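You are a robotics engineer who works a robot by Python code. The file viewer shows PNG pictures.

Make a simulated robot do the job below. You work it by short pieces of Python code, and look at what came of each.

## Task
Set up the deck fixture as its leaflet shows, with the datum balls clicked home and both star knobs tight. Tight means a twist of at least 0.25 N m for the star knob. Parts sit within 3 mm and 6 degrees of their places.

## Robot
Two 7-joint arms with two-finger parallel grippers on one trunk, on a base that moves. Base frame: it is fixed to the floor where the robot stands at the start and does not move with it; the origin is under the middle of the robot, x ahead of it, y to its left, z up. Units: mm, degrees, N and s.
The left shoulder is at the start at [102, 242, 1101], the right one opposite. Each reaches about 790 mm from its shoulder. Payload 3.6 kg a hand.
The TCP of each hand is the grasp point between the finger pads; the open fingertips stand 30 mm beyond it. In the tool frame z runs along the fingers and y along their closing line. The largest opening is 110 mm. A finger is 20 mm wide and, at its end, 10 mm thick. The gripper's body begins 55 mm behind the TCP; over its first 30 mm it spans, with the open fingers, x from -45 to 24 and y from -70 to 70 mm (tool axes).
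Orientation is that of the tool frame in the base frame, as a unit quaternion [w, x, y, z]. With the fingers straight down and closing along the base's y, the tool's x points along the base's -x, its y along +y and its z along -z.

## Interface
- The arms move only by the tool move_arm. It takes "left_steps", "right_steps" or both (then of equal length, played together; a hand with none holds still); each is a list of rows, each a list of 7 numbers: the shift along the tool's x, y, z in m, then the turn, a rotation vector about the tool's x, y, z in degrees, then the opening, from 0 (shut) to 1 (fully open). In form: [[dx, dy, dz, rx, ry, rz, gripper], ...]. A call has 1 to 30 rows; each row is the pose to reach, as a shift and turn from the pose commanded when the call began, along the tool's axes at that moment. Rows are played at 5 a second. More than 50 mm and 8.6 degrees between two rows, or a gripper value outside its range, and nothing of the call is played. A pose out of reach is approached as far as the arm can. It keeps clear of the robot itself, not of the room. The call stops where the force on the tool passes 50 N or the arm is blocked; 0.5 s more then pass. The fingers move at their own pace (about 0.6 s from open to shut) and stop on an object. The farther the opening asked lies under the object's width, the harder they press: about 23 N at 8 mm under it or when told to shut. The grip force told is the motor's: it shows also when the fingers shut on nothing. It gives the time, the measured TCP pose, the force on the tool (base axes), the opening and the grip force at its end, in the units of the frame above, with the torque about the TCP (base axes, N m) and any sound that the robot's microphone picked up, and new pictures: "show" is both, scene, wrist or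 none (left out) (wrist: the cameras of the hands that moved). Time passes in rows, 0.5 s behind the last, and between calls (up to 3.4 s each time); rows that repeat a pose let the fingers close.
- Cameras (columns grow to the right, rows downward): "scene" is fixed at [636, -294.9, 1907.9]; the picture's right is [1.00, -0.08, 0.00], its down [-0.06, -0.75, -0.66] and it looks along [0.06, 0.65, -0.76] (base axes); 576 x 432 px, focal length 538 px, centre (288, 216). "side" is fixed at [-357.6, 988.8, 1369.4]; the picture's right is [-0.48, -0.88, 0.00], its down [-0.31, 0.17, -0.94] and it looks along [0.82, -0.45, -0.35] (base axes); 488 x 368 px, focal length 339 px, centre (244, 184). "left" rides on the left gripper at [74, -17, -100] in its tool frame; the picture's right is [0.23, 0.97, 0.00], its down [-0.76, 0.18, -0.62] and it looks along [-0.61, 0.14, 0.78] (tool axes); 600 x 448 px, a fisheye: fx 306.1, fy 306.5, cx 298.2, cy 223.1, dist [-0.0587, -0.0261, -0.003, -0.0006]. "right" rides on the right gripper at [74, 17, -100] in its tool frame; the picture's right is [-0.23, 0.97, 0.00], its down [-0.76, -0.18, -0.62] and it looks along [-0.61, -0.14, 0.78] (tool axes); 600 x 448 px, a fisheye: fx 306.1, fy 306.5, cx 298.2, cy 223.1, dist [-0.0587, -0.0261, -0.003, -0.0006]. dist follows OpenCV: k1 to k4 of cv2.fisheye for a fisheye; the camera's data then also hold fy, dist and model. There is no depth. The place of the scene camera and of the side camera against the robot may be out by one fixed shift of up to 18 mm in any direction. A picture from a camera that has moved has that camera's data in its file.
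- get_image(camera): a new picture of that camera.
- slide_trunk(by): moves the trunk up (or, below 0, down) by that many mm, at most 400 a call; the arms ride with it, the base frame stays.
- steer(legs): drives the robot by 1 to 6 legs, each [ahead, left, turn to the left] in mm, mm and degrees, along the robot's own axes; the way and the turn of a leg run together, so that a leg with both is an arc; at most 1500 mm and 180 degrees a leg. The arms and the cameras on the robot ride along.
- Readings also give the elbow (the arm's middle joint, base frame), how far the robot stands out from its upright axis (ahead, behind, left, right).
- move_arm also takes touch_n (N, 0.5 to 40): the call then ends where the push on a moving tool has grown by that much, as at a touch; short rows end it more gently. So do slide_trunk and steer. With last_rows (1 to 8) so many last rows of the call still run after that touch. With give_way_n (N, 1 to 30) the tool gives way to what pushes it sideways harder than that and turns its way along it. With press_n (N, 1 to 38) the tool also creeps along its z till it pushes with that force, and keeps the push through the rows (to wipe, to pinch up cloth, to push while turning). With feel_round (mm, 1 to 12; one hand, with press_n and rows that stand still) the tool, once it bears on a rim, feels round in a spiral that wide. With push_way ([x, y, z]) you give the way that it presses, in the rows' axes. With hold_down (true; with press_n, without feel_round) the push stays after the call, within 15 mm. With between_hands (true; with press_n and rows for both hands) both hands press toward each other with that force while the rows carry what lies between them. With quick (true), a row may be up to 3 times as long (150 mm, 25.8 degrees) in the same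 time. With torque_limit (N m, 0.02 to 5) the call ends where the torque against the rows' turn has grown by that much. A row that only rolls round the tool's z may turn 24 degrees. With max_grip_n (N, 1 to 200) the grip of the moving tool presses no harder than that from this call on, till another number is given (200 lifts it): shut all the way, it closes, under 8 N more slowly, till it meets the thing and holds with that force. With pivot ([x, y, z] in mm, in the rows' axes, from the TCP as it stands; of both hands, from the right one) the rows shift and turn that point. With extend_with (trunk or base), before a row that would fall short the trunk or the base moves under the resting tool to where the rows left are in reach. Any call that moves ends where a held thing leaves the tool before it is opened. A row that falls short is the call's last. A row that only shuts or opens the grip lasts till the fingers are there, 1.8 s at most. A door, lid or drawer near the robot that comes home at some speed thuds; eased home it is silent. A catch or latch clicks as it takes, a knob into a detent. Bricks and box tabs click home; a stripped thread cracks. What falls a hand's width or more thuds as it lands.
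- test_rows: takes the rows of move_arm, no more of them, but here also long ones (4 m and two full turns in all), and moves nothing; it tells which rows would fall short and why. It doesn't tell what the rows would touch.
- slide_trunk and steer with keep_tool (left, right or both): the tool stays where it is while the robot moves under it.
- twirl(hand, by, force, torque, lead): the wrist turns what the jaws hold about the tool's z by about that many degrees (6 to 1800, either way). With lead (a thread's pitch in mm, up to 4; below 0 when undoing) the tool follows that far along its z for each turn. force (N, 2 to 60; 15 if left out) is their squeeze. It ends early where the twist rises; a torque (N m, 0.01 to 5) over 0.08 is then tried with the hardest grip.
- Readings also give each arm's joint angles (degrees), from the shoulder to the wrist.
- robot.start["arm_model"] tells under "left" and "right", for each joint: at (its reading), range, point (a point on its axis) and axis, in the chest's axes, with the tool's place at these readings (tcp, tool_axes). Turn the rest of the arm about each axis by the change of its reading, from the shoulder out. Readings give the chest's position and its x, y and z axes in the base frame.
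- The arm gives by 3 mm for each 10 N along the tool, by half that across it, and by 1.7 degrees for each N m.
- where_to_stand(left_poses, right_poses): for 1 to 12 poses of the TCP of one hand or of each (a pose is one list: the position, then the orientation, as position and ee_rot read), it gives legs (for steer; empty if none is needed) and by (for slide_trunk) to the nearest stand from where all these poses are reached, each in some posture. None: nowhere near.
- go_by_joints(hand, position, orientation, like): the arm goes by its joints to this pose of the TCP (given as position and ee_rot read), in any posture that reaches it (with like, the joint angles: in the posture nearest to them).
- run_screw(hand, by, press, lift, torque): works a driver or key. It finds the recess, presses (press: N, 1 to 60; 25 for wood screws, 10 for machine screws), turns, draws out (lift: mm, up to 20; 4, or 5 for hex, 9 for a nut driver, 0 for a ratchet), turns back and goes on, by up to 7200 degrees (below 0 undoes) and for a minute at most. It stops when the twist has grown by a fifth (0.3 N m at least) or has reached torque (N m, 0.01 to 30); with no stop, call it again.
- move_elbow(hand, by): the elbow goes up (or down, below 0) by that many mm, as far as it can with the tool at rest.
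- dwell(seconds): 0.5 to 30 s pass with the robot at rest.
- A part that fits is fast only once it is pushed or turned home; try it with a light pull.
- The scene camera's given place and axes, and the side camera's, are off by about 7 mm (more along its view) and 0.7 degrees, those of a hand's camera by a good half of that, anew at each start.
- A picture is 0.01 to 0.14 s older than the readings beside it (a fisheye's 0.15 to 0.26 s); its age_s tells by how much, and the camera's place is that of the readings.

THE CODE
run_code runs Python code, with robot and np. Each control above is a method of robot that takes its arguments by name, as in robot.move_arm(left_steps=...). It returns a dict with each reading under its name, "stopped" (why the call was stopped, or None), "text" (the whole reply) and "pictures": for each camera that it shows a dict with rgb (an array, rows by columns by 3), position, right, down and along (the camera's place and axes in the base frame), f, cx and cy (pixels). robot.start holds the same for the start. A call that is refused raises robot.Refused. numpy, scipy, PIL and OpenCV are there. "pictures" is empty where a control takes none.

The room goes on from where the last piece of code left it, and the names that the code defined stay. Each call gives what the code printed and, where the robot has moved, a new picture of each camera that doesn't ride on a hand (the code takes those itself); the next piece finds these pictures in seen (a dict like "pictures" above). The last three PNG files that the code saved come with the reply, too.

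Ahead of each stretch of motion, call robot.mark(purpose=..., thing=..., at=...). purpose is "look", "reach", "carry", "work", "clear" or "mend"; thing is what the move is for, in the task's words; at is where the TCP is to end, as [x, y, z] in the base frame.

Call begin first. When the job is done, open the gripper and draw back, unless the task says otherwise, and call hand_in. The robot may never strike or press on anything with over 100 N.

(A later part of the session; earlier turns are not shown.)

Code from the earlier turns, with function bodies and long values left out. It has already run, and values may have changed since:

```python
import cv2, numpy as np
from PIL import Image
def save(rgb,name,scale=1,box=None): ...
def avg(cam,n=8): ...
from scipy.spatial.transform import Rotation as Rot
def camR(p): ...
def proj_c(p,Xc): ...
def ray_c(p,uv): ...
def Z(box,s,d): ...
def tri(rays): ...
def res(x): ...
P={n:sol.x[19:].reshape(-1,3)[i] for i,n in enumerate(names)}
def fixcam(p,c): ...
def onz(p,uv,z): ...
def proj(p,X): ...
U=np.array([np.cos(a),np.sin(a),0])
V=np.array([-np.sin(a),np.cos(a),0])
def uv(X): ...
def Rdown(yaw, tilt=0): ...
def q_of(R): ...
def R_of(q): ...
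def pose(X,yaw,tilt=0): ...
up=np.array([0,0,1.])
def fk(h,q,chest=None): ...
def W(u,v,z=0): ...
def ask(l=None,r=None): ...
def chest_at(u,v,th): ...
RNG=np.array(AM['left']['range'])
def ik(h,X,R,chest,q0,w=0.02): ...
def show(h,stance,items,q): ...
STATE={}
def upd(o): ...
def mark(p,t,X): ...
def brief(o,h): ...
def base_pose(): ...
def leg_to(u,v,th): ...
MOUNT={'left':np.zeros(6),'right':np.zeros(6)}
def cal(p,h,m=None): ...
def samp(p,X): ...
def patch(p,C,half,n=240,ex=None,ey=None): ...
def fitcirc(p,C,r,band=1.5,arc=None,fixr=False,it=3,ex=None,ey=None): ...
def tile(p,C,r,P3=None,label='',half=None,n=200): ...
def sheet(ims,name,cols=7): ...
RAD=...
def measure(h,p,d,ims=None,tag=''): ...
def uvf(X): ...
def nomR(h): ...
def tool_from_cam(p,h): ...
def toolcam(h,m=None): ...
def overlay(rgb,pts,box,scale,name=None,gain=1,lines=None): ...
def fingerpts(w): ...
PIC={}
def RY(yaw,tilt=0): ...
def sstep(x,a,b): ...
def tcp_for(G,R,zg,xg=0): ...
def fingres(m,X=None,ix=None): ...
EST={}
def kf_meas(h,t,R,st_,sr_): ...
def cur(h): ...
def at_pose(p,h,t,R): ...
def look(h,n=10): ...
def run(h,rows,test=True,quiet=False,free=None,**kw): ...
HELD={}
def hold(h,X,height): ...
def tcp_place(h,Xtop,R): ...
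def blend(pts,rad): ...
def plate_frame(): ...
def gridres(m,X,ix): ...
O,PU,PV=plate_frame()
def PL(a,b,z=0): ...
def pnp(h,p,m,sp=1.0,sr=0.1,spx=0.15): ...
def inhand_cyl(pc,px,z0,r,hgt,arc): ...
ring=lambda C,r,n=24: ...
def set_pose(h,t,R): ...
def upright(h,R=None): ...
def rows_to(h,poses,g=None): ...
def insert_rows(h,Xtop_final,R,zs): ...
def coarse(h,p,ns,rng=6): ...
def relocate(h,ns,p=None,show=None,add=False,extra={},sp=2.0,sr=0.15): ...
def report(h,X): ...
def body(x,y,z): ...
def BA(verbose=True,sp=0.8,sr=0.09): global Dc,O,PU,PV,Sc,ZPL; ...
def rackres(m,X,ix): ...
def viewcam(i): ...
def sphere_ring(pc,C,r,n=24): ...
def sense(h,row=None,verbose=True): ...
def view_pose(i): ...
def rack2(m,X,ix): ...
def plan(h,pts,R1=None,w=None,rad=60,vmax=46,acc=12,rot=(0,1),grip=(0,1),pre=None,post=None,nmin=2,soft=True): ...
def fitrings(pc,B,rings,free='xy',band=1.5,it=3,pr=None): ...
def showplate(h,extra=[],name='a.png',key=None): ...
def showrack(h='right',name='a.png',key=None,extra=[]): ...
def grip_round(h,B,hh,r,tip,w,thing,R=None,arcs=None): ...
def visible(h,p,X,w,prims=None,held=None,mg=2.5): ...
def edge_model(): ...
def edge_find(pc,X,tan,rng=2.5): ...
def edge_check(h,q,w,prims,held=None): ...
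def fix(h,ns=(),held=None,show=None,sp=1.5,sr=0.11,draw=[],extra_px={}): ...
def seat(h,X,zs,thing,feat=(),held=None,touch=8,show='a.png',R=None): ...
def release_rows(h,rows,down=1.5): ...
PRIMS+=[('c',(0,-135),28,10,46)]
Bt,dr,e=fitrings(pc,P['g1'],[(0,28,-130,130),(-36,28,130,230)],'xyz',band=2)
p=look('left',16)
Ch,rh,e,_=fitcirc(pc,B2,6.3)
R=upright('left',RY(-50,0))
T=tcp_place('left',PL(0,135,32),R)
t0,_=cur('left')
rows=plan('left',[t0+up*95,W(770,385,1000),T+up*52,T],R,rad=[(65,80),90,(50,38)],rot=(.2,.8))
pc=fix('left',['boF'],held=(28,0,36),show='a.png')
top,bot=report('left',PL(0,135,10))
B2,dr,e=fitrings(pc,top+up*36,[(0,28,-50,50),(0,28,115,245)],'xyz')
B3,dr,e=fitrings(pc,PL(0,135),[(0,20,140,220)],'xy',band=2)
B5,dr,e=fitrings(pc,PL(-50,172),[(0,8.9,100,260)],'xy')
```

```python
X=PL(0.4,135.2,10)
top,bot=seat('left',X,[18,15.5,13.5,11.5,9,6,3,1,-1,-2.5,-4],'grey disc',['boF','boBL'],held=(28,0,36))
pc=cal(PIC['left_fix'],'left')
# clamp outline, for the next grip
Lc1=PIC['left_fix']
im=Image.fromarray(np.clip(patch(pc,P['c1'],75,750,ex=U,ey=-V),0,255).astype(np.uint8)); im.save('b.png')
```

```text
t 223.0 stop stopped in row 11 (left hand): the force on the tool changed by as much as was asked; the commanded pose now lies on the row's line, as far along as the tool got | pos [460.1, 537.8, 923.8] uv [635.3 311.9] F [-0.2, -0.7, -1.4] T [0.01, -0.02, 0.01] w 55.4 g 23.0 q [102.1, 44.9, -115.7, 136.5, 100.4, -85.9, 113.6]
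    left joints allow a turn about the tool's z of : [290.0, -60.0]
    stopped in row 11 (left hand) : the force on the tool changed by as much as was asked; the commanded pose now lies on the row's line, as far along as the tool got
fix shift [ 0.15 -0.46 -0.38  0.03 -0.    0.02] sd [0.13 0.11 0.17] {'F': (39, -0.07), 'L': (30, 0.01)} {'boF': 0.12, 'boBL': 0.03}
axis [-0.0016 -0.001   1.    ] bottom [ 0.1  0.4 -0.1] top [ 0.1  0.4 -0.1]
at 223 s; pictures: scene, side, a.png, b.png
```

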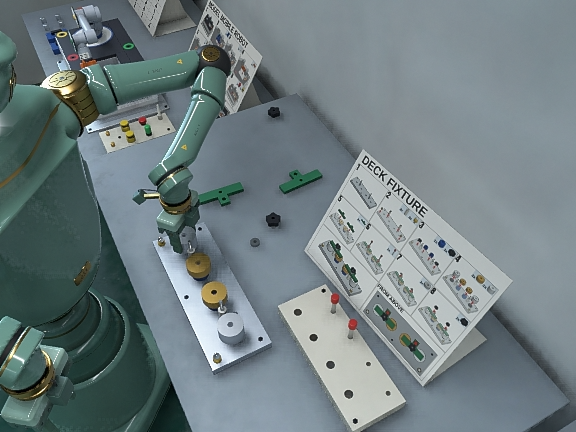

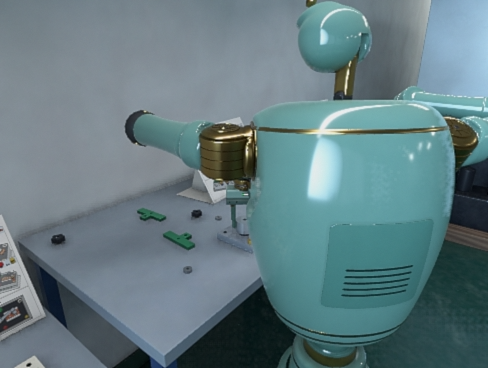

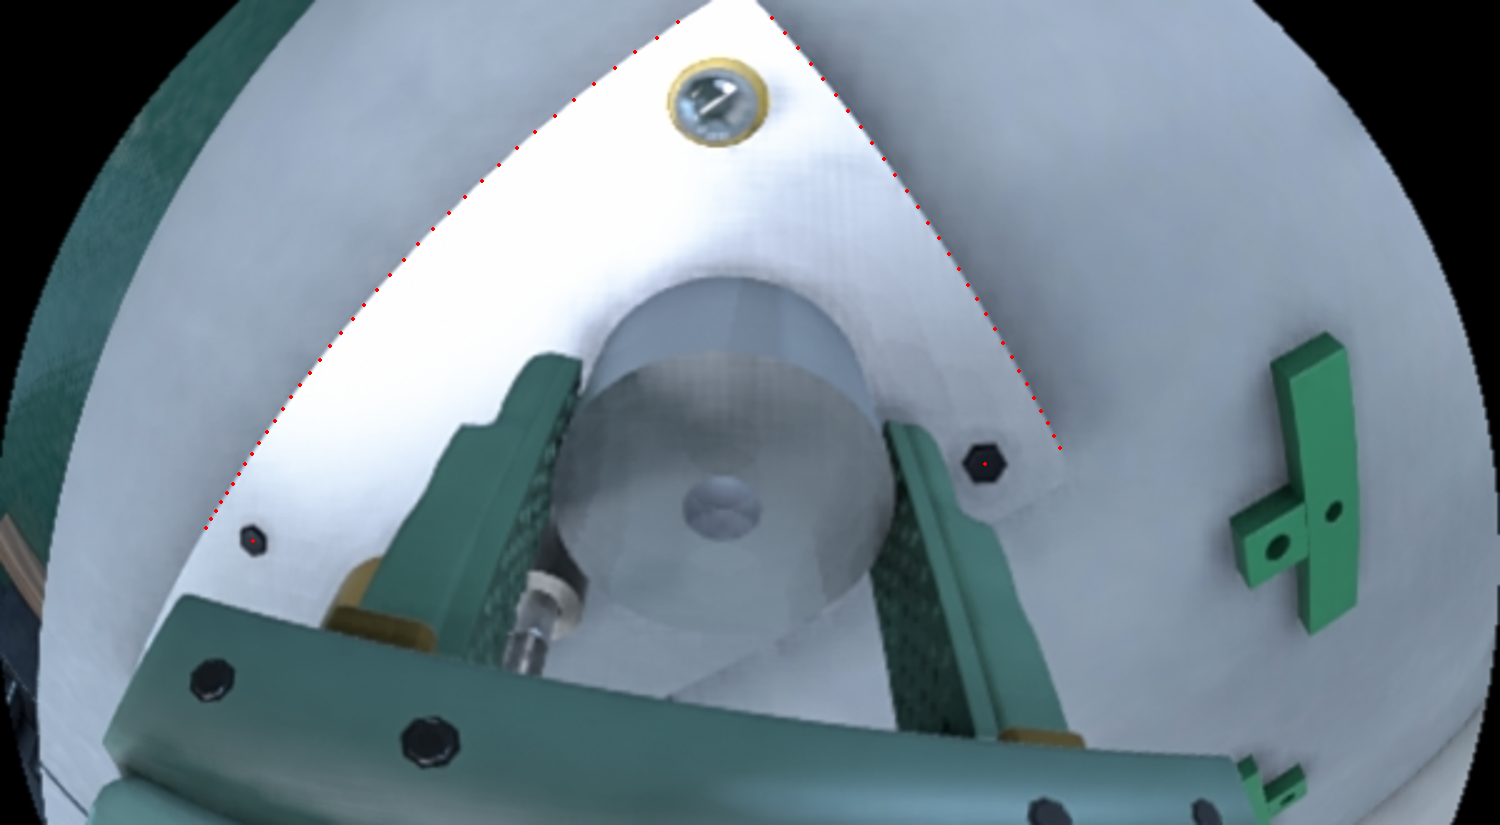

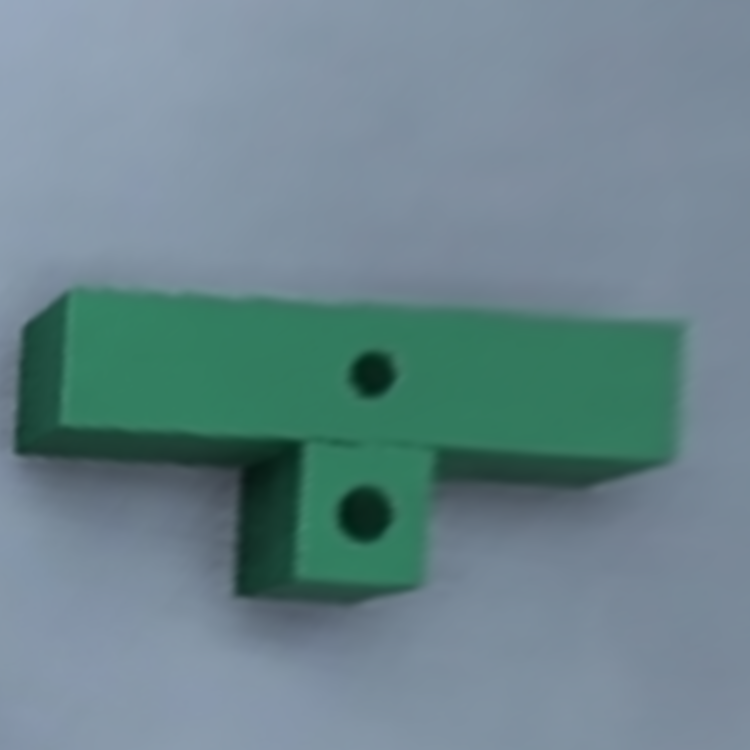

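```python
PRIMS+=[('c',(0,135),28,10,46)]
def dirv(a): return U*np.cos(np.radians(a))+V*np.sin(np.radians(a))
def clamp_pts(C,a,z=0,n=1):
    e=dirv(a); f=dirv(a+90); cs=[(-14,-62),(14,-62),(14,-13),(42,-13),(42,13),(14,13),(14,62),(-14,62)]
    return [C+e*x+f*y+up*z for x,y in cs]+[C+up*z,C+e*28+up*z]
t0,_=cur('left'); R=RY(-183,0); T=np.r_[(P['c1']+dirv(-93)*14)[:2],862+14+30]
rows=release_rows('left',plan('left',[t0+up*105,W(750,340,1030),T+up*85,T],R,w=72,pre=[68],rad=[(32,30),50,(50,55)],rot=(.2,.92),grip=(.2,.6)),0.7)
print(len(rows),robot.test_rows(left_steps=rows[:30])['text'])
```

```text
37 every row is in reach
at 223 s; pictures: scene, side
```

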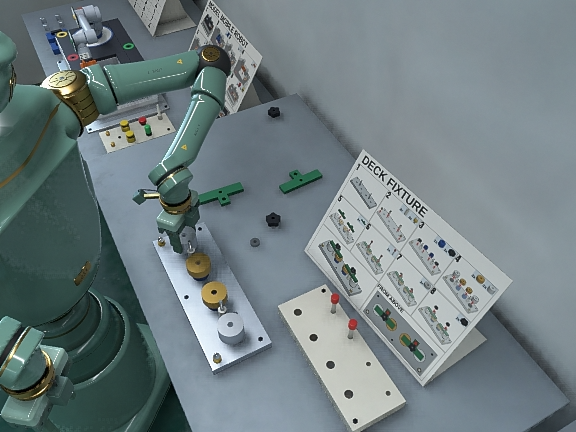

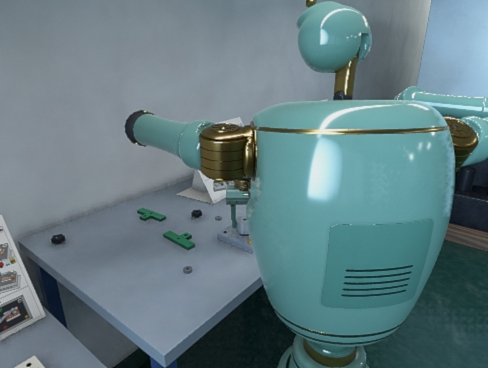

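```python
import inspect
s=robot.get_image(camera='scene')
print(s.keys())
from PIL import Image
im=s['pictures']['scene']['rgb'] if 'pictures' in s else s['rgb']
Image.fromarray(im).resize((1152,864),Image.LANCZOS).save('a.png')
s=robot.get_image(camera='side')
im=s['pictures']['side']['rgb'] if 'pictures' in s else s['rgb']
Image.fromarray(im).resize((976,736),Image.LANCZOS).save('b.png')
```

```text
dict_keys(['stopped', 'text', 'taken', 'pictures'])
at 223 s; pictures: a.png, b.png
```

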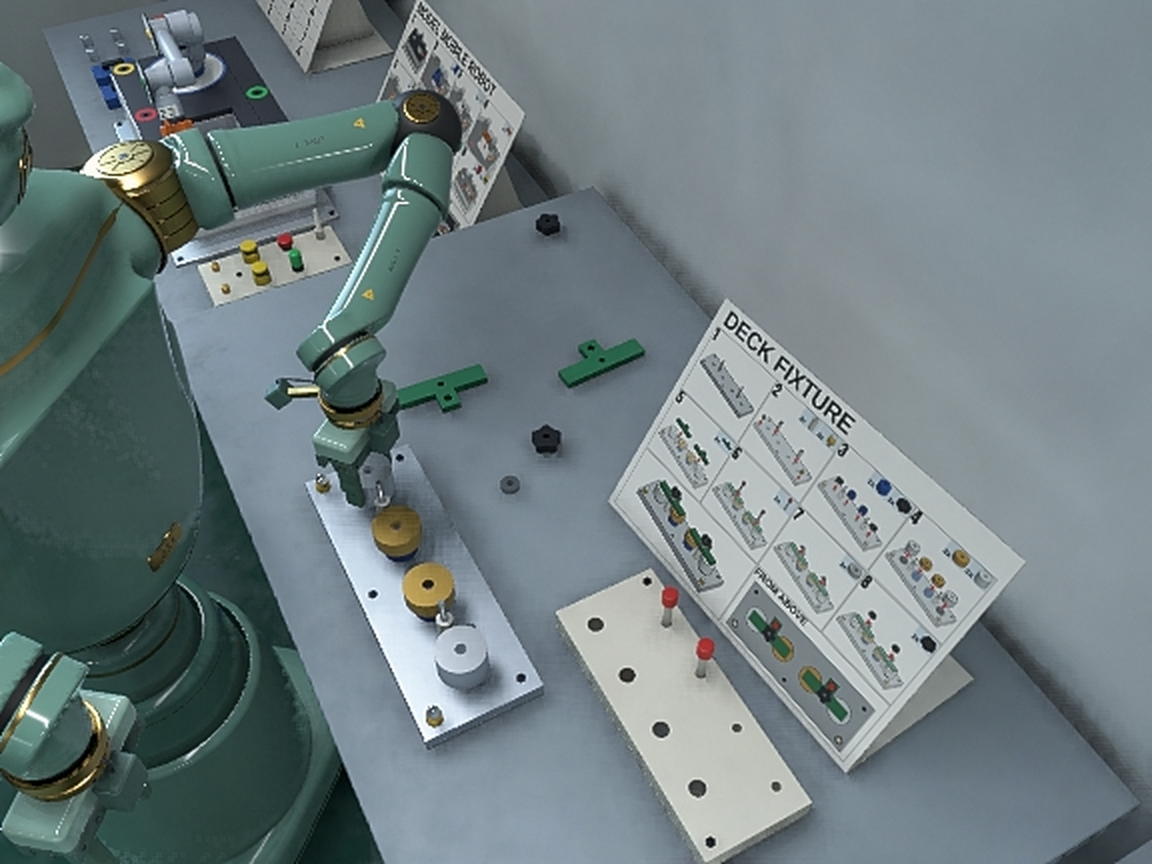

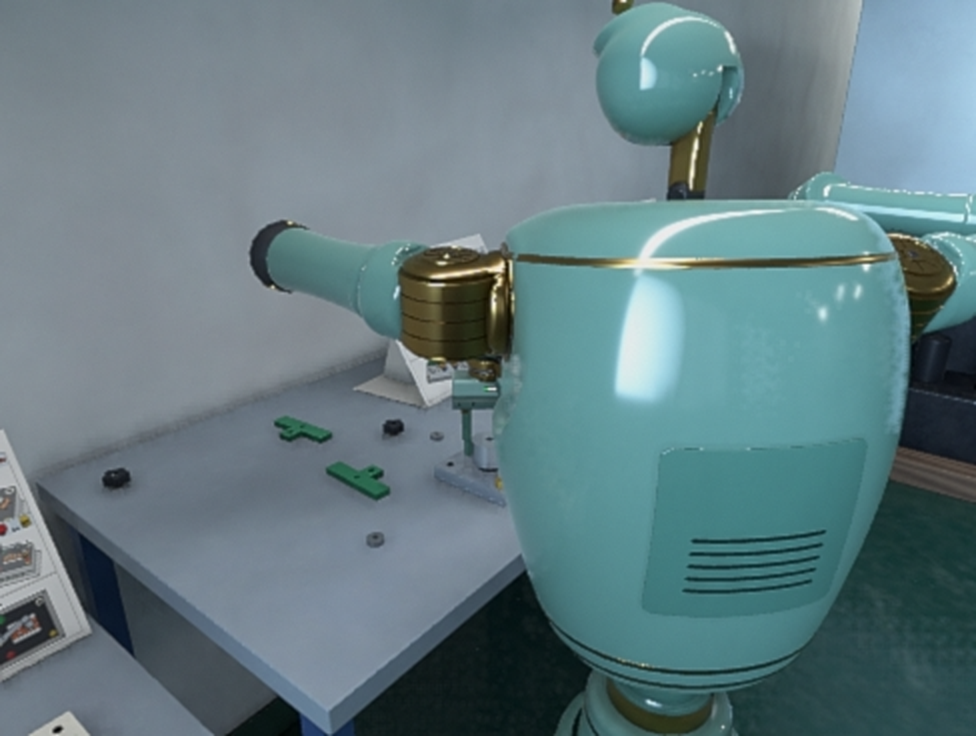

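```python
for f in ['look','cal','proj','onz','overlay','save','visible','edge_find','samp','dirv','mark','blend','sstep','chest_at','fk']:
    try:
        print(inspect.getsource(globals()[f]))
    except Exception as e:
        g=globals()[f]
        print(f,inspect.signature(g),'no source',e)
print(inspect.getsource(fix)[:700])
print(RNG); print(STATE['left_joint angles'],STATE['right_joint angles'],MOUNT)
p=look('scene',32) if False else None
acc=np.mean([robot.get_image(camera='scene')['pictures']['scene']['rgb'].astype(float) for i in range(24)],0)
Image.fromarray(acc[140:395,295:520].clip(0,255).astype('uint8')).resize((225*5,255*5),Image.LANCZOS).save('a.png')
```

```text
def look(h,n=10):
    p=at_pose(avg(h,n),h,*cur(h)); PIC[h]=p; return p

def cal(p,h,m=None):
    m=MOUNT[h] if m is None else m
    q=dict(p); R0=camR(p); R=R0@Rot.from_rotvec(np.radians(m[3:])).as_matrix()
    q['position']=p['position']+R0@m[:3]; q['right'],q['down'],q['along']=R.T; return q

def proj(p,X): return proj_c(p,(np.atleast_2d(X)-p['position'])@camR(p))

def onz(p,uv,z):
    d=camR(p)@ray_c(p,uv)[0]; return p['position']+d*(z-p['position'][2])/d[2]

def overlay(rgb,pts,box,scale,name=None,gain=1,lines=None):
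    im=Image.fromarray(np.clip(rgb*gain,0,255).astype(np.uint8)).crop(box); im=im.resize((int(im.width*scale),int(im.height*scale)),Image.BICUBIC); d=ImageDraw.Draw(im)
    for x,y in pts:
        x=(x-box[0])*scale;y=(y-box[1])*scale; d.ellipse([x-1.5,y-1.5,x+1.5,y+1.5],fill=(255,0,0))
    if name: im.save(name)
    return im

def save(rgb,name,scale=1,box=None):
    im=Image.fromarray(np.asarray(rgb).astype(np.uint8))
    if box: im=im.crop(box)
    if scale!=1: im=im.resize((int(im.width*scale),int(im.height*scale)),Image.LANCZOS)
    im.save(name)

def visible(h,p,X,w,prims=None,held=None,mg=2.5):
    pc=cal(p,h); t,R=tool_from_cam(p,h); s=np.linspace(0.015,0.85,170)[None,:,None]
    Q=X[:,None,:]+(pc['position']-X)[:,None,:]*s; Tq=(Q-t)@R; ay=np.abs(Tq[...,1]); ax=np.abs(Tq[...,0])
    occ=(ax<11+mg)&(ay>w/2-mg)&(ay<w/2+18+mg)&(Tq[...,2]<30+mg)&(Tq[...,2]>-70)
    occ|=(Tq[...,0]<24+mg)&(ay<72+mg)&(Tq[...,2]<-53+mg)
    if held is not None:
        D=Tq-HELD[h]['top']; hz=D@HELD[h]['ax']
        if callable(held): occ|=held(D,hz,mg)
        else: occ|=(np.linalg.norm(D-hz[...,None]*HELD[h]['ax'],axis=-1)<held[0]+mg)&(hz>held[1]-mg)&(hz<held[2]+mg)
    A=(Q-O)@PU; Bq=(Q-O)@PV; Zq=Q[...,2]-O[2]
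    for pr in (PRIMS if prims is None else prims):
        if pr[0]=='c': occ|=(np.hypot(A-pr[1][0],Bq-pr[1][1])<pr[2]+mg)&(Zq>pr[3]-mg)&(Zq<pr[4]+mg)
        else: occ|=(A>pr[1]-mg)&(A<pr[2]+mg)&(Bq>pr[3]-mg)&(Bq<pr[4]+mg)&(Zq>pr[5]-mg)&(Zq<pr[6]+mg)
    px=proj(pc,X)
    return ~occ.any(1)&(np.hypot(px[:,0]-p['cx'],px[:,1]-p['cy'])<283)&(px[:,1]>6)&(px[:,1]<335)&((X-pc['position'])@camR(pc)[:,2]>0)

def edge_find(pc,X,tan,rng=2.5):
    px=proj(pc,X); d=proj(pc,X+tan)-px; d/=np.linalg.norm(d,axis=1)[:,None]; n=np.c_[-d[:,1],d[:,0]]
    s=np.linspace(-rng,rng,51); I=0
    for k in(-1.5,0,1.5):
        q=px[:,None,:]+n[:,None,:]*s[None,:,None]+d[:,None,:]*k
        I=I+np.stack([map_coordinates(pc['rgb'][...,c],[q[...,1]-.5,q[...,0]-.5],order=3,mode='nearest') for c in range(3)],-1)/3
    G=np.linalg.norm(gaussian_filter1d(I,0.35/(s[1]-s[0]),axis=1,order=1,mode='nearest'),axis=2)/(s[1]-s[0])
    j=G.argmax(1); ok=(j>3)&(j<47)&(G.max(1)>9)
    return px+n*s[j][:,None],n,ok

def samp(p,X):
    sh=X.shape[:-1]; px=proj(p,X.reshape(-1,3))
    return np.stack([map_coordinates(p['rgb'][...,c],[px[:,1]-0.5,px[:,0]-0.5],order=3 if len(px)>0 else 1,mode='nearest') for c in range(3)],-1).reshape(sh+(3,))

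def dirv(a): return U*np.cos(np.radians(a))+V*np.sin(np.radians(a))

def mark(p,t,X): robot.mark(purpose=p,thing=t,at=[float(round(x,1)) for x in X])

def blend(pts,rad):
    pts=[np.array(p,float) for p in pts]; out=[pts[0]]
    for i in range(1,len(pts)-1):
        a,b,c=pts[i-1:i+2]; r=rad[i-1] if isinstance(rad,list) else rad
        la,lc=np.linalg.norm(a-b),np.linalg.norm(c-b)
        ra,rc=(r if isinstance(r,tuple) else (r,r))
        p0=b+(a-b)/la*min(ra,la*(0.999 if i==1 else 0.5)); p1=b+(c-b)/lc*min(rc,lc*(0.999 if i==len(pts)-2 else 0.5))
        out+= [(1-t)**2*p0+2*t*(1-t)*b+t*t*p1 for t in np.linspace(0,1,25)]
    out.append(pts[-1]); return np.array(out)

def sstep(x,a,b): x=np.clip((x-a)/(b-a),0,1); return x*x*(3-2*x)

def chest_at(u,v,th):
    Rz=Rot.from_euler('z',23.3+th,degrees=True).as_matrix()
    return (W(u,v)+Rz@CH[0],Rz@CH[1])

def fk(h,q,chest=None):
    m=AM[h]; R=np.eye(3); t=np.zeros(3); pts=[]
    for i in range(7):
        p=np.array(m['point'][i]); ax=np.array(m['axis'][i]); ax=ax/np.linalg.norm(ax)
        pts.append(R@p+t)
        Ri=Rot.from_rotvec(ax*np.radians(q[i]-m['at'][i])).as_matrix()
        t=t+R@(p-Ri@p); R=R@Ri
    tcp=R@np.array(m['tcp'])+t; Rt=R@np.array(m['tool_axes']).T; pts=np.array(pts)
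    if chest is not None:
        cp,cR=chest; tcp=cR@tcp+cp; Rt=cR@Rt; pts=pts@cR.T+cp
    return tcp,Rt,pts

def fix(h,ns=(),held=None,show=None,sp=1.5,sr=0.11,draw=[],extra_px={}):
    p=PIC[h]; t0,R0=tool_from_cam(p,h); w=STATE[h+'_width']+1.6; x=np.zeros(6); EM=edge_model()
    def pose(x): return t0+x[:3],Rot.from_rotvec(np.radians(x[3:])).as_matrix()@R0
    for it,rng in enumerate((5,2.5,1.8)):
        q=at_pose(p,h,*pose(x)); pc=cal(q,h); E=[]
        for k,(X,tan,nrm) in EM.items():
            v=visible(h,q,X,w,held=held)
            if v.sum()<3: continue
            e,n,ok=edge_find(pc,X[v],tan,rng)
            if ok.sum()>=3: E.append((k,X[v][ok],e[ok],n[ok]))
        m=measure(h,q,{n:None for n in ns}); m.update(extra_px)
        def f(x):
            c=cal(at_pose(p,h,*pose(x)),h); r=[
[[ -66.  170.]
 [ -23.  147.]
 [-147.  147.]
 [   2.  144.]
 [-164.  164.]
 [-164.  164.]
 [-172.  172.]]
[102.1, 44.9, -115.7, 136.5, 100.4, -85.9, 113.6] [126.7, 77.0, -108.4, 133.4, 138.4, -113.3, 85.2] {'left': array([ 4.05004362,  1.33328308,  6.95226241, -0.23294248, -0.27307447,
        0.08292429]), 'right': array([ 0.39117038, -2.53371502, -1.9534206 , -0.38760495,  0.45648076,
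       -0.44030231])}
at 223 s; pictures: a.png
```

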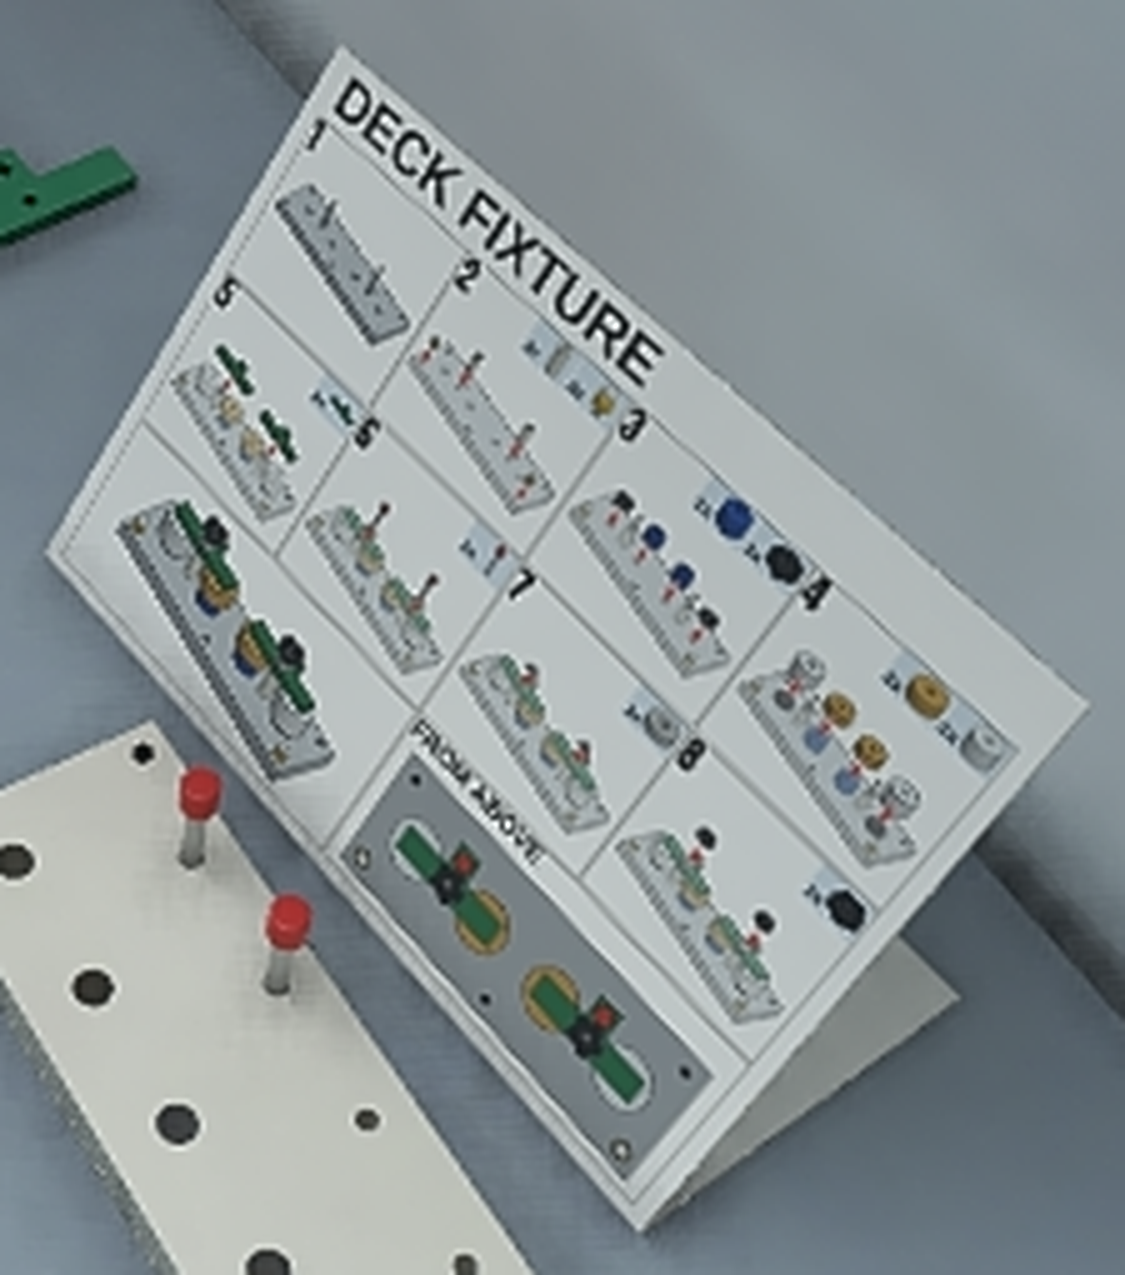

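```python
t0,_=cur('left'); R=RY(4,0); T=np.r_[(P['c2']+dirv(94)*14)[:2],906]
rows=release_rows('left',plan('left',[t0+up*105,T+up*85,T],R,w=72,pre=[68],rad=[(32,60),(90,55)],rot=(.2,.9),grip=(.2,.6)),0.7)
print(len(rows))
t=robot.test_rows(left_steps=rows); print(t['text'][:300])
if len(rows)<=30 and 'every row is in reach' in t['text']:
    mark('reach','green clamp',T)
    o=run('left',rows,free=False)
    p=look('left',16); pc=cal(p,'left')
    overlay(p['rgb'],proj(pc,clamp_pts(P['c2'],94)),(0,0,600,448),2,'a.png')
```

```text
22
every row is in reach
t 227.7 stop None | pos [755.7, 764.6, 905.8] uv [996.5 403.3] F [0.7, -0.4, 0.4] T [-0.02, 0.02, -0.01] w 72.6 g 0.0 q [99.8, 61.6, -114.6, 72.2, 121.7, -81.7, 81.2]
    left joints allow a turn about the tool's z of : [260.0, -100.0]
at 228 s; pictures: scene, side, a.png
```

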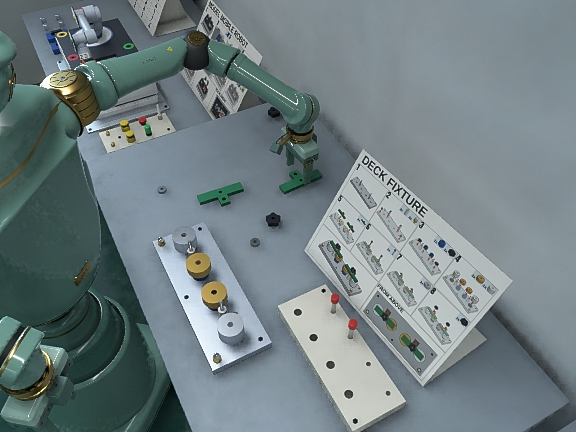

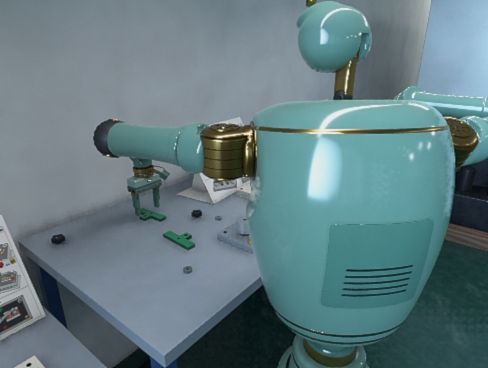

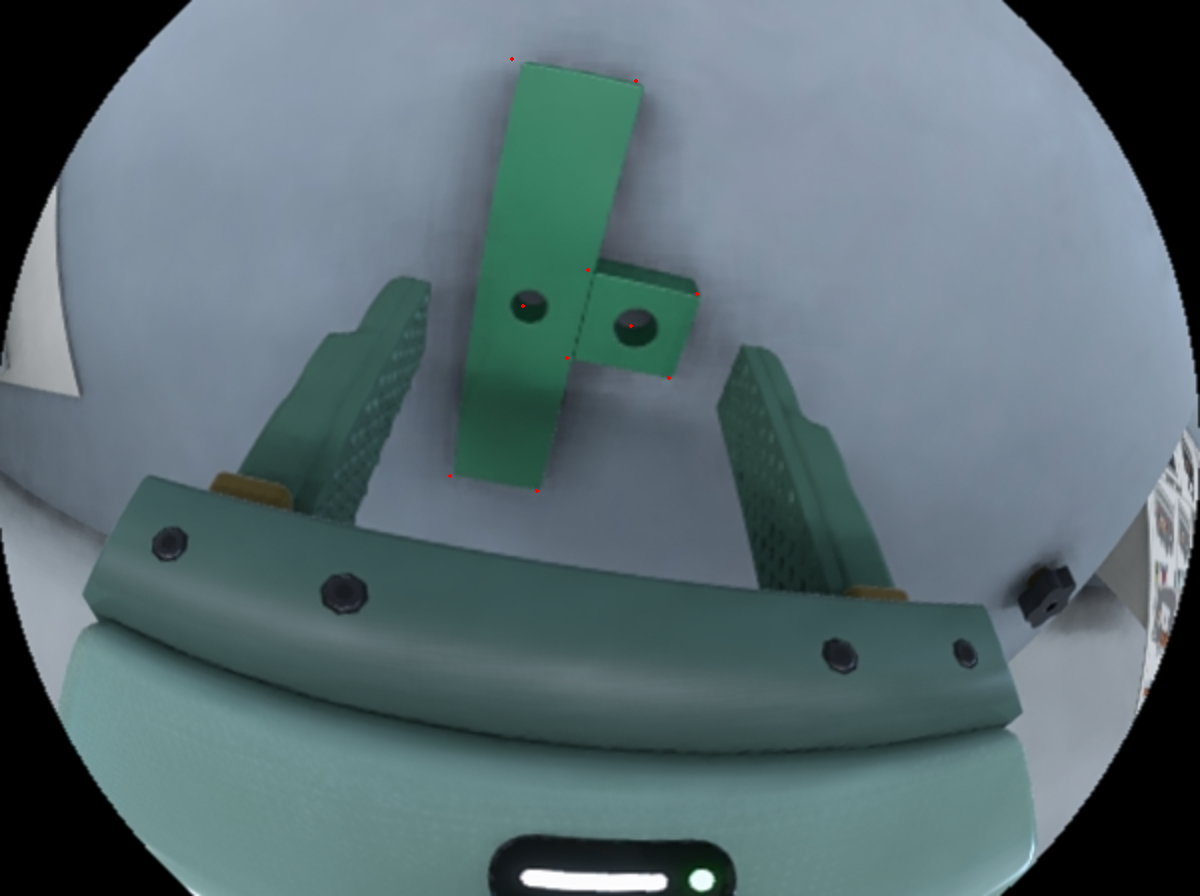

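```python
def clamp_edges(pc,C,a,rng=4,dims=(14,62,42,13),skip=()):
    e=dirv(a); f=dirv(a+90); w,L,tl,tw=dims; out={}
    segs={'back':((-w,-58),(-w,58),30),'f1':((w,-58),(w,-22),10),'f2':((w,22),(w,58),10),'e1':((-11,-L),(11,-L),8),'e2':((-11,L),(11,L),8),
          'tend':((tl,-10),(tl,10),8),'t1':((18,-tw),(39,-tw),8),'t2':((18,tw),(39,tw),8)}
    for k,(p0,p1,n) in segs.items():
        if k in skip: continue
        xy=np.linspace(p0,p1,n); X=C+xy[:,:1]*e+xy[:,1:]*f; tan=(X[-1]-X[0])/np.linalg.norm(X[-1]-X[0])
        px,nn,ok=edge_find(pc,X,tan,rng)
        if ok.sum()<3: continue
        Y=np.array([onz(pc,q,C[2]) for q in px[ok]])-C
        out[k]=np.c_[Y@e,Y@f]
    return out
def fitclamp(pc,C,a,verbose=True):
    for it in range(2):
        C1,r1,e1,_=fitcirc(pc,C,4.4,band=2.2); C2,r2,e2,_=fitcirc(pc,C+dirv(a)*28,5.5,band=2.2); C=C1
    d=C2-C1; ah=np.degrees(np.arctan2(d@V,d@U))
    E=clamp_edges(pc,C1,a)
    if verbose:
        print('hole',uvf(C1),round(r1,2),round(e1,2),'tab',uvf(C2),round(r2,2),round(e2,2),'dist',np.linalg.norm(d).round(2),'ang',ah.round(2))
        for k,Y in E.items():
            i=0 if k in('back','f1','f2','tend') else 1; c=np.polyfit(Y[:,1-i],Y[:,i],1)
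            print('  ',k,len(Y),'mean',Y[:,i].mean().round(2),'slope deg',np.degrees(c[0]).round(2),'rms',np.std(Y[:,i]-np.polyval(c,Y[:,1-i])).round(2))
    return C1,C2,ah,E
pc=cal(PIC['left'],'left')
C0=onz(pc,(264.5,153),862.1)
C1,C2,ah,E=fitclamp(pc,C0,94)
save(np.clip(patch(pc,C1,70,980,dirv(94),dirv(184))*1.3,0,255),'a.png')
t,R=cur('left'); print(uvf(t),R[:,2].round(4))
```

```text
hole [997.3 389.7 862.1] 4.68 0.07 tab [995.6 417.5 862.1] 5.63 0.08 dist 27.83 ang 93.46
   back 27 mean -13.84 slope deg 0.76 rms 0.11
   f1 5 mean 13.28 slope deg 0.85 rms 0.11
   f2 10 mean 14.25 slope deg 0.54 rms 0.08
   e1 8 mean -61.4 slope deg 0.03 rms 0.14
   e2 8 mean 61.93 slope deg -1.27 rms 0.27
   tend 8 mean 41.67 slope deg 1.3 rms 0.19
   t1 8 mean -13.06 slope deg -0.66 rms 0.09
   t2 8 mean 12.62 slope deg -0.24 rms 0.05
[997.1 403.4 906.2] [-0.0026  0.0038 -1.    ]
at 228 s; pictures: a.png
```

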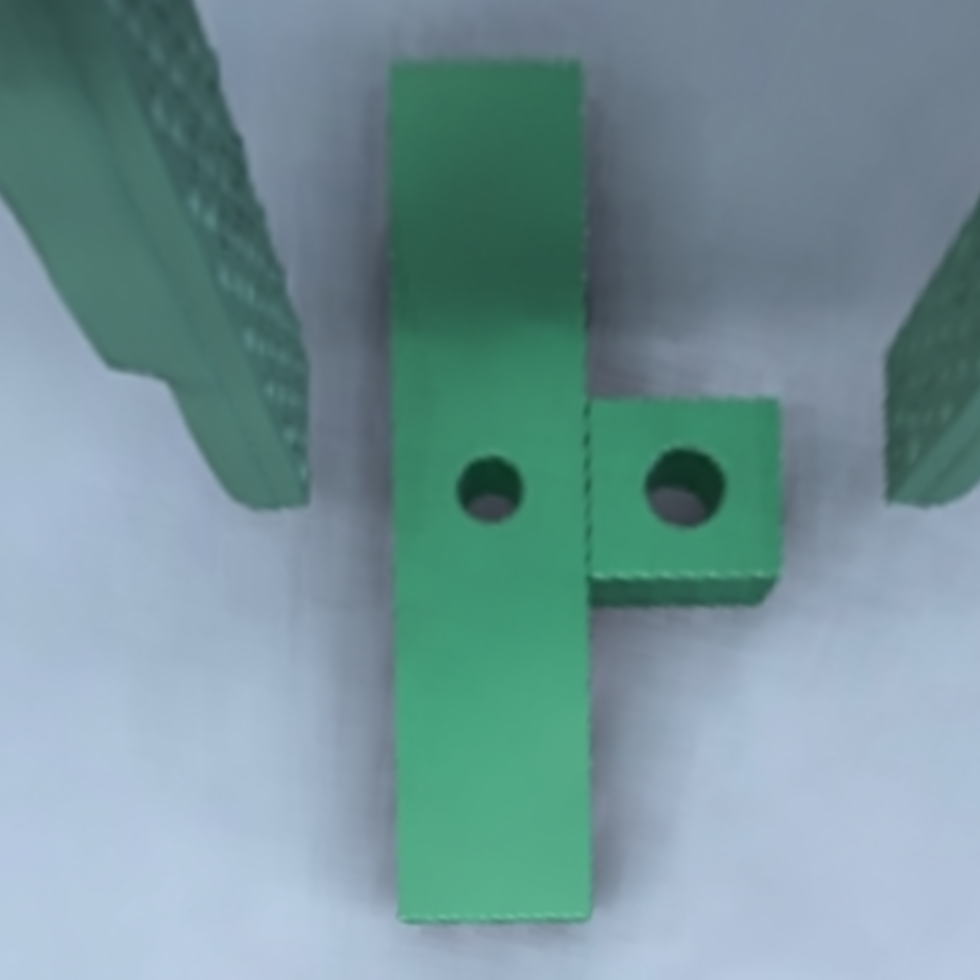

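```python
A2=93.3; G=C1+dirv(A2)*14; T=np.r_[G[:2],882.3]; R=RY(A2-90,0)
rows=plan('left',[T],R,w=66,vmax=16,acc=8,post=[0,0],soft=False); print(len(rows))
mark('reach','green clamp',T)
o=run('left',rows); p=look('left',24); pc=cal(p,'left')
C1b,C2b,ah,E=fitclamp(pc,C1,A2)
overlay(p['rgb'],proj(pc,clamp_pts(C1b,A2)),(0,0,600,448),2,'a.png')
t,R=cur('left'); print(uvf(t),R[:,2].round(4), (R.T@(C1b-t)).round(2))
```

```text
6
t 229.6 stop None | pos [755.6, 762.8, 881.5] uv [995.7 401.7] F [0.3, 0.3, -0.1] T [0.02, 0.08, -0.03] w 56.2 g 22.9 q [96.2, 60.3, -114.2, 70.5, 120.4, -78.1, 79.2]
    left_mean force : [-0.17, -0.03, -0.06]
    right_mean force : [0.44, 0.04, 0.09]
    left joints allow a turn about the tool's z of : [250.0, -100.0]
   vs cmd: read [ 0.1 -2.1 -0.8] [ 0.09  0.14 -0.  ] cam [ 1.2 -3.3 -0.2] [ 0.13  0.25 -0.05]
hole [998.7 388.2 862.1] 4.72 0.08 tab [997.1 416.  862.1] 5.71 0.07 dist 27.84 ang 93.22
   back 27 mean -14.04 slope deg 0.03 rms 0.3
   f1 3 mean 13.64 slope deg 0.74 rms 0.19
   f2 10 mean 13.84 slope deg 0.19 rms 0.13
   e1 7 mean -62.57 slope deg -4.67 rms 0.96
   e2 8 mean 61.99 slope deg -0.97 rms 0.49
   tend 8 mean 41.75 slope deg -0.64 rms 0.25
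   t1 4 mean -12.95 slope deg 0.88 rms 0.02
   t2 8 mean 12.89 slope deg -0.17 rms 0.03
[996.1 401.9 881.9] [-0.0033  0.0018 -1.    ] [ -1.82 -13.89  19.78]
at 230 s; pictures: scene, side, a.png
```

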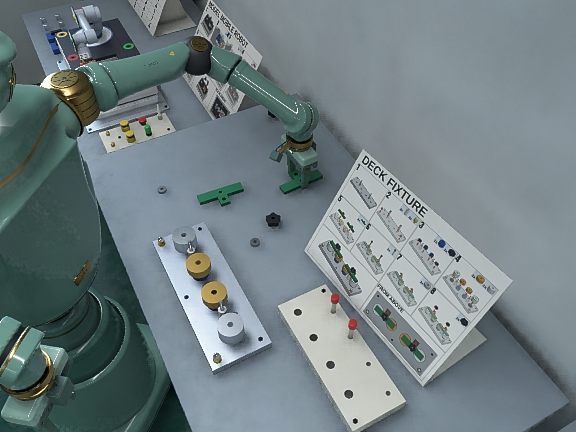

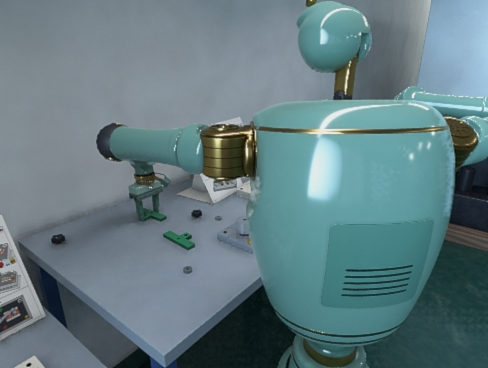

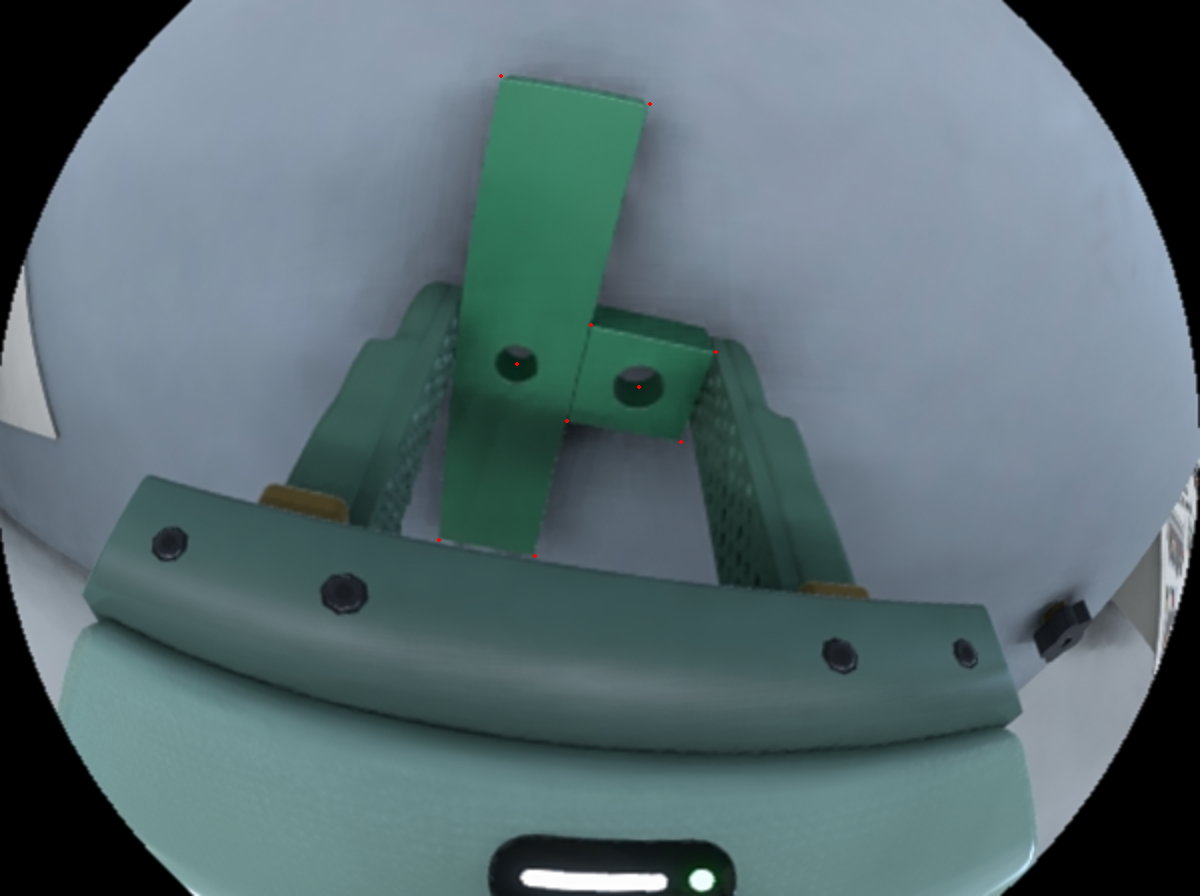

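```python
def hold_clamp(h,pc,C1,C2,a):
    s=28/np.linalg.norm(C2-C1); s=1+(s-1)*0.9
    C=pc['position']+(C1-pc['position'])*s
    hold(h,C,12); t,R=cur(h); HELD[h]['tab']=R.T@dirv(a); print('scale',s,'tab in tool',HELD[h]['tab'].round(4))
def clampR(h):
    ax=HELD[h]['ax']; tb=HELD[h]['tab']; A=np.c_[tb,np.cross(ax,tb),ax]; B=np.c_[PU,np.cross(up,PU),up]
    return Rot.from_matrix(B@A.T).as_matrix()
def held_clamp(h):
    def f(D,hz,mg):
        x=D@HELD[h]['tab']; y=D@np.cross(HELD[h]['ax'],HELD[h]['tab'])
        return (hz<mg)&(hz>-12-mg)&(((np.abs(x)<14+mg)&(np.abs(y)<62+mg))|((x>0)&(x<42+mg)&(np.abs(y)<13+mg)))
    return f
hold_clamp('left',pc,C1b,C2b,93.25)
print(np.degrees(np.arctan2(PU@V,PU@U)))
R=clampR('left'); T=tcp_place('left',PL(0,-90,74.5+7+12),R); t0,_=cur('left'); print(uvf(T))
rows=plan('left',[t0+up*125,W(800,290,1030),T+up*45,T],R,rad=[(85,90),90,(50,32)],rot=(.12,.85))
print(len(rows))
mark('carry','green clamp',T)
o=run('left',rows); p=look('left',24)
showplate('left')
```

```text
held top in tool [ -2.19 -13.9   20.36]
scale 1.005040692432152 tab in tool [-4.0e-04  1.0e+00  3.1e-03]
0.02879653240958549
[649.3  86.8 985.5]
27
t 235.1 stop None | pos [563.4, 337.0, 985.7] uv [650.8  86.7] F [-0.8, 0.6, -4.5] T [0.05, -0.02, -0.02] w 56.2 g 22.8 q [102.3, 13.2, -101.1, 86.9, 124.2, -96.2, 57.4]
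    left_mean force : [0.03, 0.3, -3.42]
    right_mean force : [-0.15, -0.13, 0.23]
    left joints allow a turn about the tool's z of : [260.0, -150.0]
   vs cmd: read [1.4 0.4 0.2] [-0.31 -0.08  0.16] cam [0.7 0.5 2.1] [-0.29 -0.03  0.24]
at 235 s; pictures: scene, side, a.png
```

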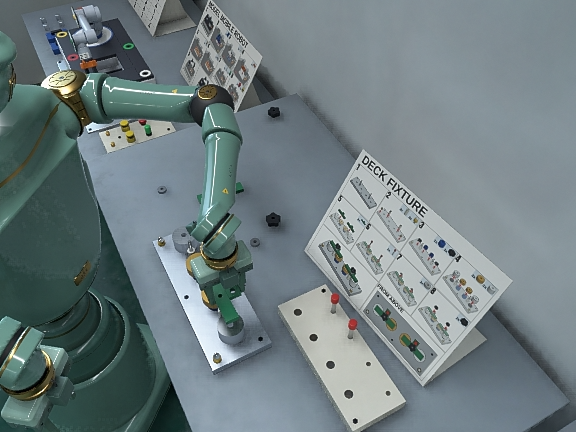

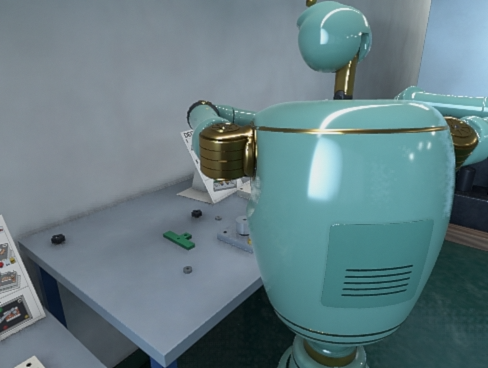

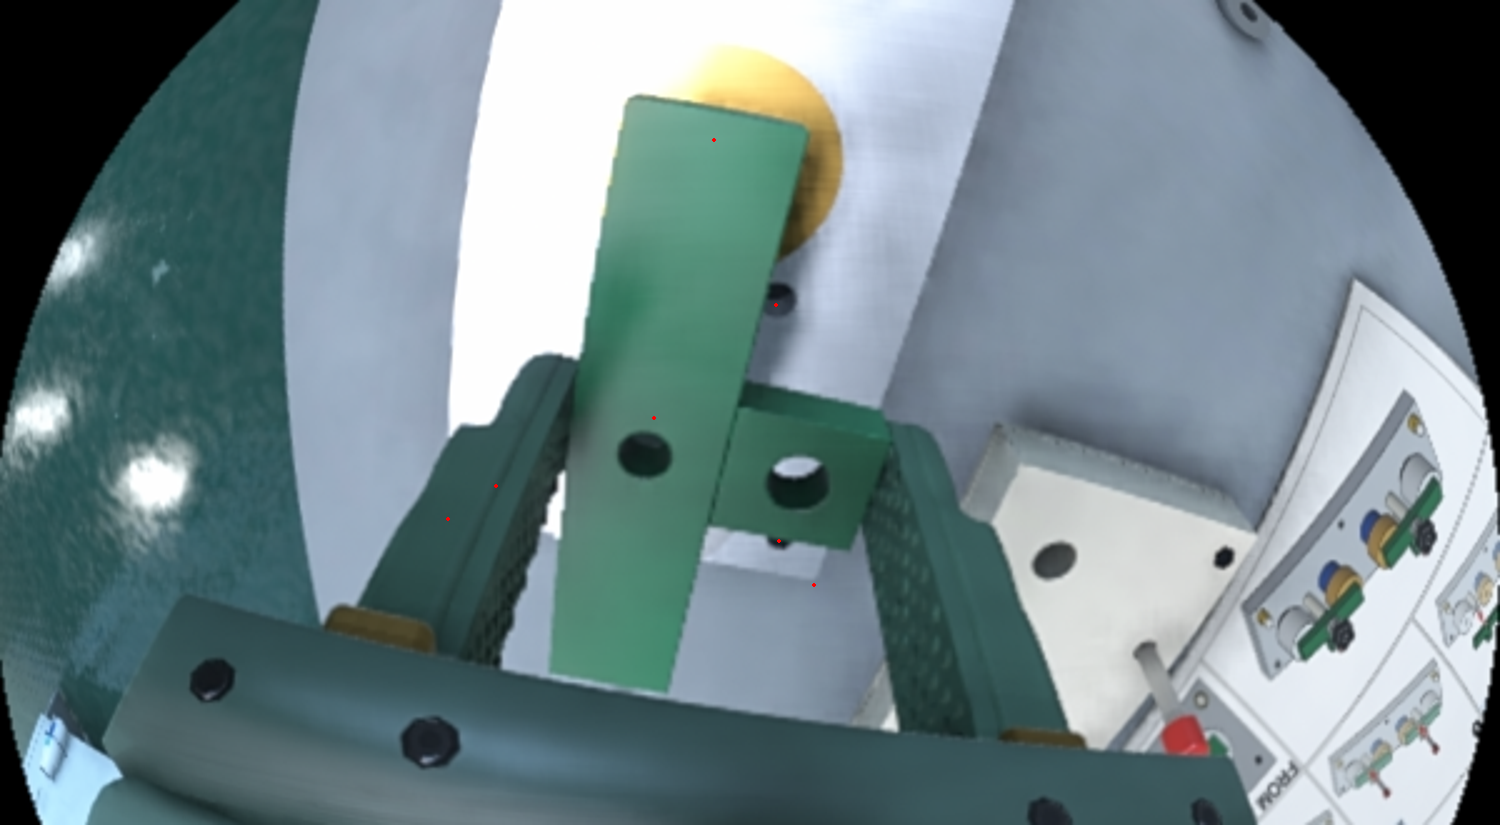

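```python
def check_clamp(h):
    pc=cal(PIC[h],h); t,R=tool_from_cam(PIC[h],h); H=HELD[h]; ex=R@H['tab']; ey=R@np.cross(H['ax'],H['tab']); C=t+R@H['top']
    C1,r1,e1,_=fitcirc(pc,C,4.7,band=1.5,ex=ex,ey=ey); C2,r2,e2,_=fitcirc(pc,C+ex*28,5.7,band=1.5,ex=ex,ey=ey)
    print('hole shift (tab dir, bar dir)',np.round([(C1-C)@ex,(C1-C)@ey],2),round(r1,2),round(e1,2),'tab',np.round([(C2-C)@ex-28,(C2-C)@ey],2),round(r2,2),round(e2,2))
    for k,y in(('near end',-62),('far end',62)):
        X=C+np.linspace(-10,10,8)[:,None]*ex+y*ey; px,n,ok=edge_find(pc,X,ex,3); print('  ',k,((px-proj(pc,X))*n).sum(1)[ok].round(2))
check_clamp('left')
print(RAD)
p=PIC['left']; pc=cal(p,'left')
ims=[]
print(proj(pc,[P[n] for n in('hpR','boBR','kh3','rbL')]))
m=measure('left',p,{'hpR':(778/2.5,299/2.5),'kh3':(1054/2.5,560/2.5),'rbL':(1224/2.5,557/2.5)},ims); print(m); sheet(ims,'b.png',8)
EST0=[x.copy() if hasattr(x,'copy') else x for x in EST['left']]
pcf=fix('left',(),held=held_clamp('left'),show='a.png',extra_px={k:m[k] for k in('hpR','kh3','rbL')},sp=2.5)
report('left',PL(0,-90,58))
```

```text
hole shift (tab dir, bar dir) [-0.18 -0.09] 4.84 0.07 tab [-0.05  0.03] 5.75 0.08
   near end [2.4  1.92 2.4  2.16 2.28 2.16 2.28 2.04]
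   far end [-1.8  -1.8  -1.92 -1.8  -1.92 -1.92 -2.04 -2.04]
{'hbL': 4, 'hbR': 4, 'hiL': 8.1, 'hiR': 8.1, 'hoL': 8.1, 'hoR': 8.1, 'hpL': 5.2, 'hpR': 5.2, 'boF': 5, 'boBL': 5, 'boBR': 5, 'br1': 28, 'br2': 28, 'g1': 28, 'g2': 28, 'w1': 12, 'w2': 12, 'c1': 4.5, 'c2': 4.5, 'c1t': 5.5, 'c2t': 5.5, 's1': 4.4, 's2': 4.7, 'k1': 4, 'k2': 4.2, 'rbR': 5, 'rbL': 5, 'bl1': 4.15, 'bl2': 4.15, 'r1': 8.2, 'r2': 8.2, 'bk1': 4.15, 'bk2': 4.15, 'kh1': 4.9, 'kh2': 4.9, 'tR': 3.5, 'tL': 3.5, 'kh3': 9, 'kh4': 9}
[[310.33967576 122.01620863]
 [311.6782414  216.31969603]
 [365.43959863 312.84537714]
 [488.46186495 224.54203139]]
{'hpR': array([311.40473153, 120.065378  ]), 'kh3': array([422.01385783, 224.44728924]), 'rbL': array([489.7888719 , 223.30976387])}
fix shift [ 0.62 -1.15  0.27 -0.22  0.01 -0.1 ] sd [0.34 0.97 0.25] {'F': (22, -0.01), 'B': (27, 0.13), 'R': (8, 0.0)} {'hpR': 0.45, 'kh3': 103.37, 'rbL': 0.43}
axis [-6.0e-04  8.6e-03  1.0e+00] bottom [ 1.  -1.6 24.7] top [ 1.1 -1.5 36.7]
at 235 s; pictures: b.png, a.png
```

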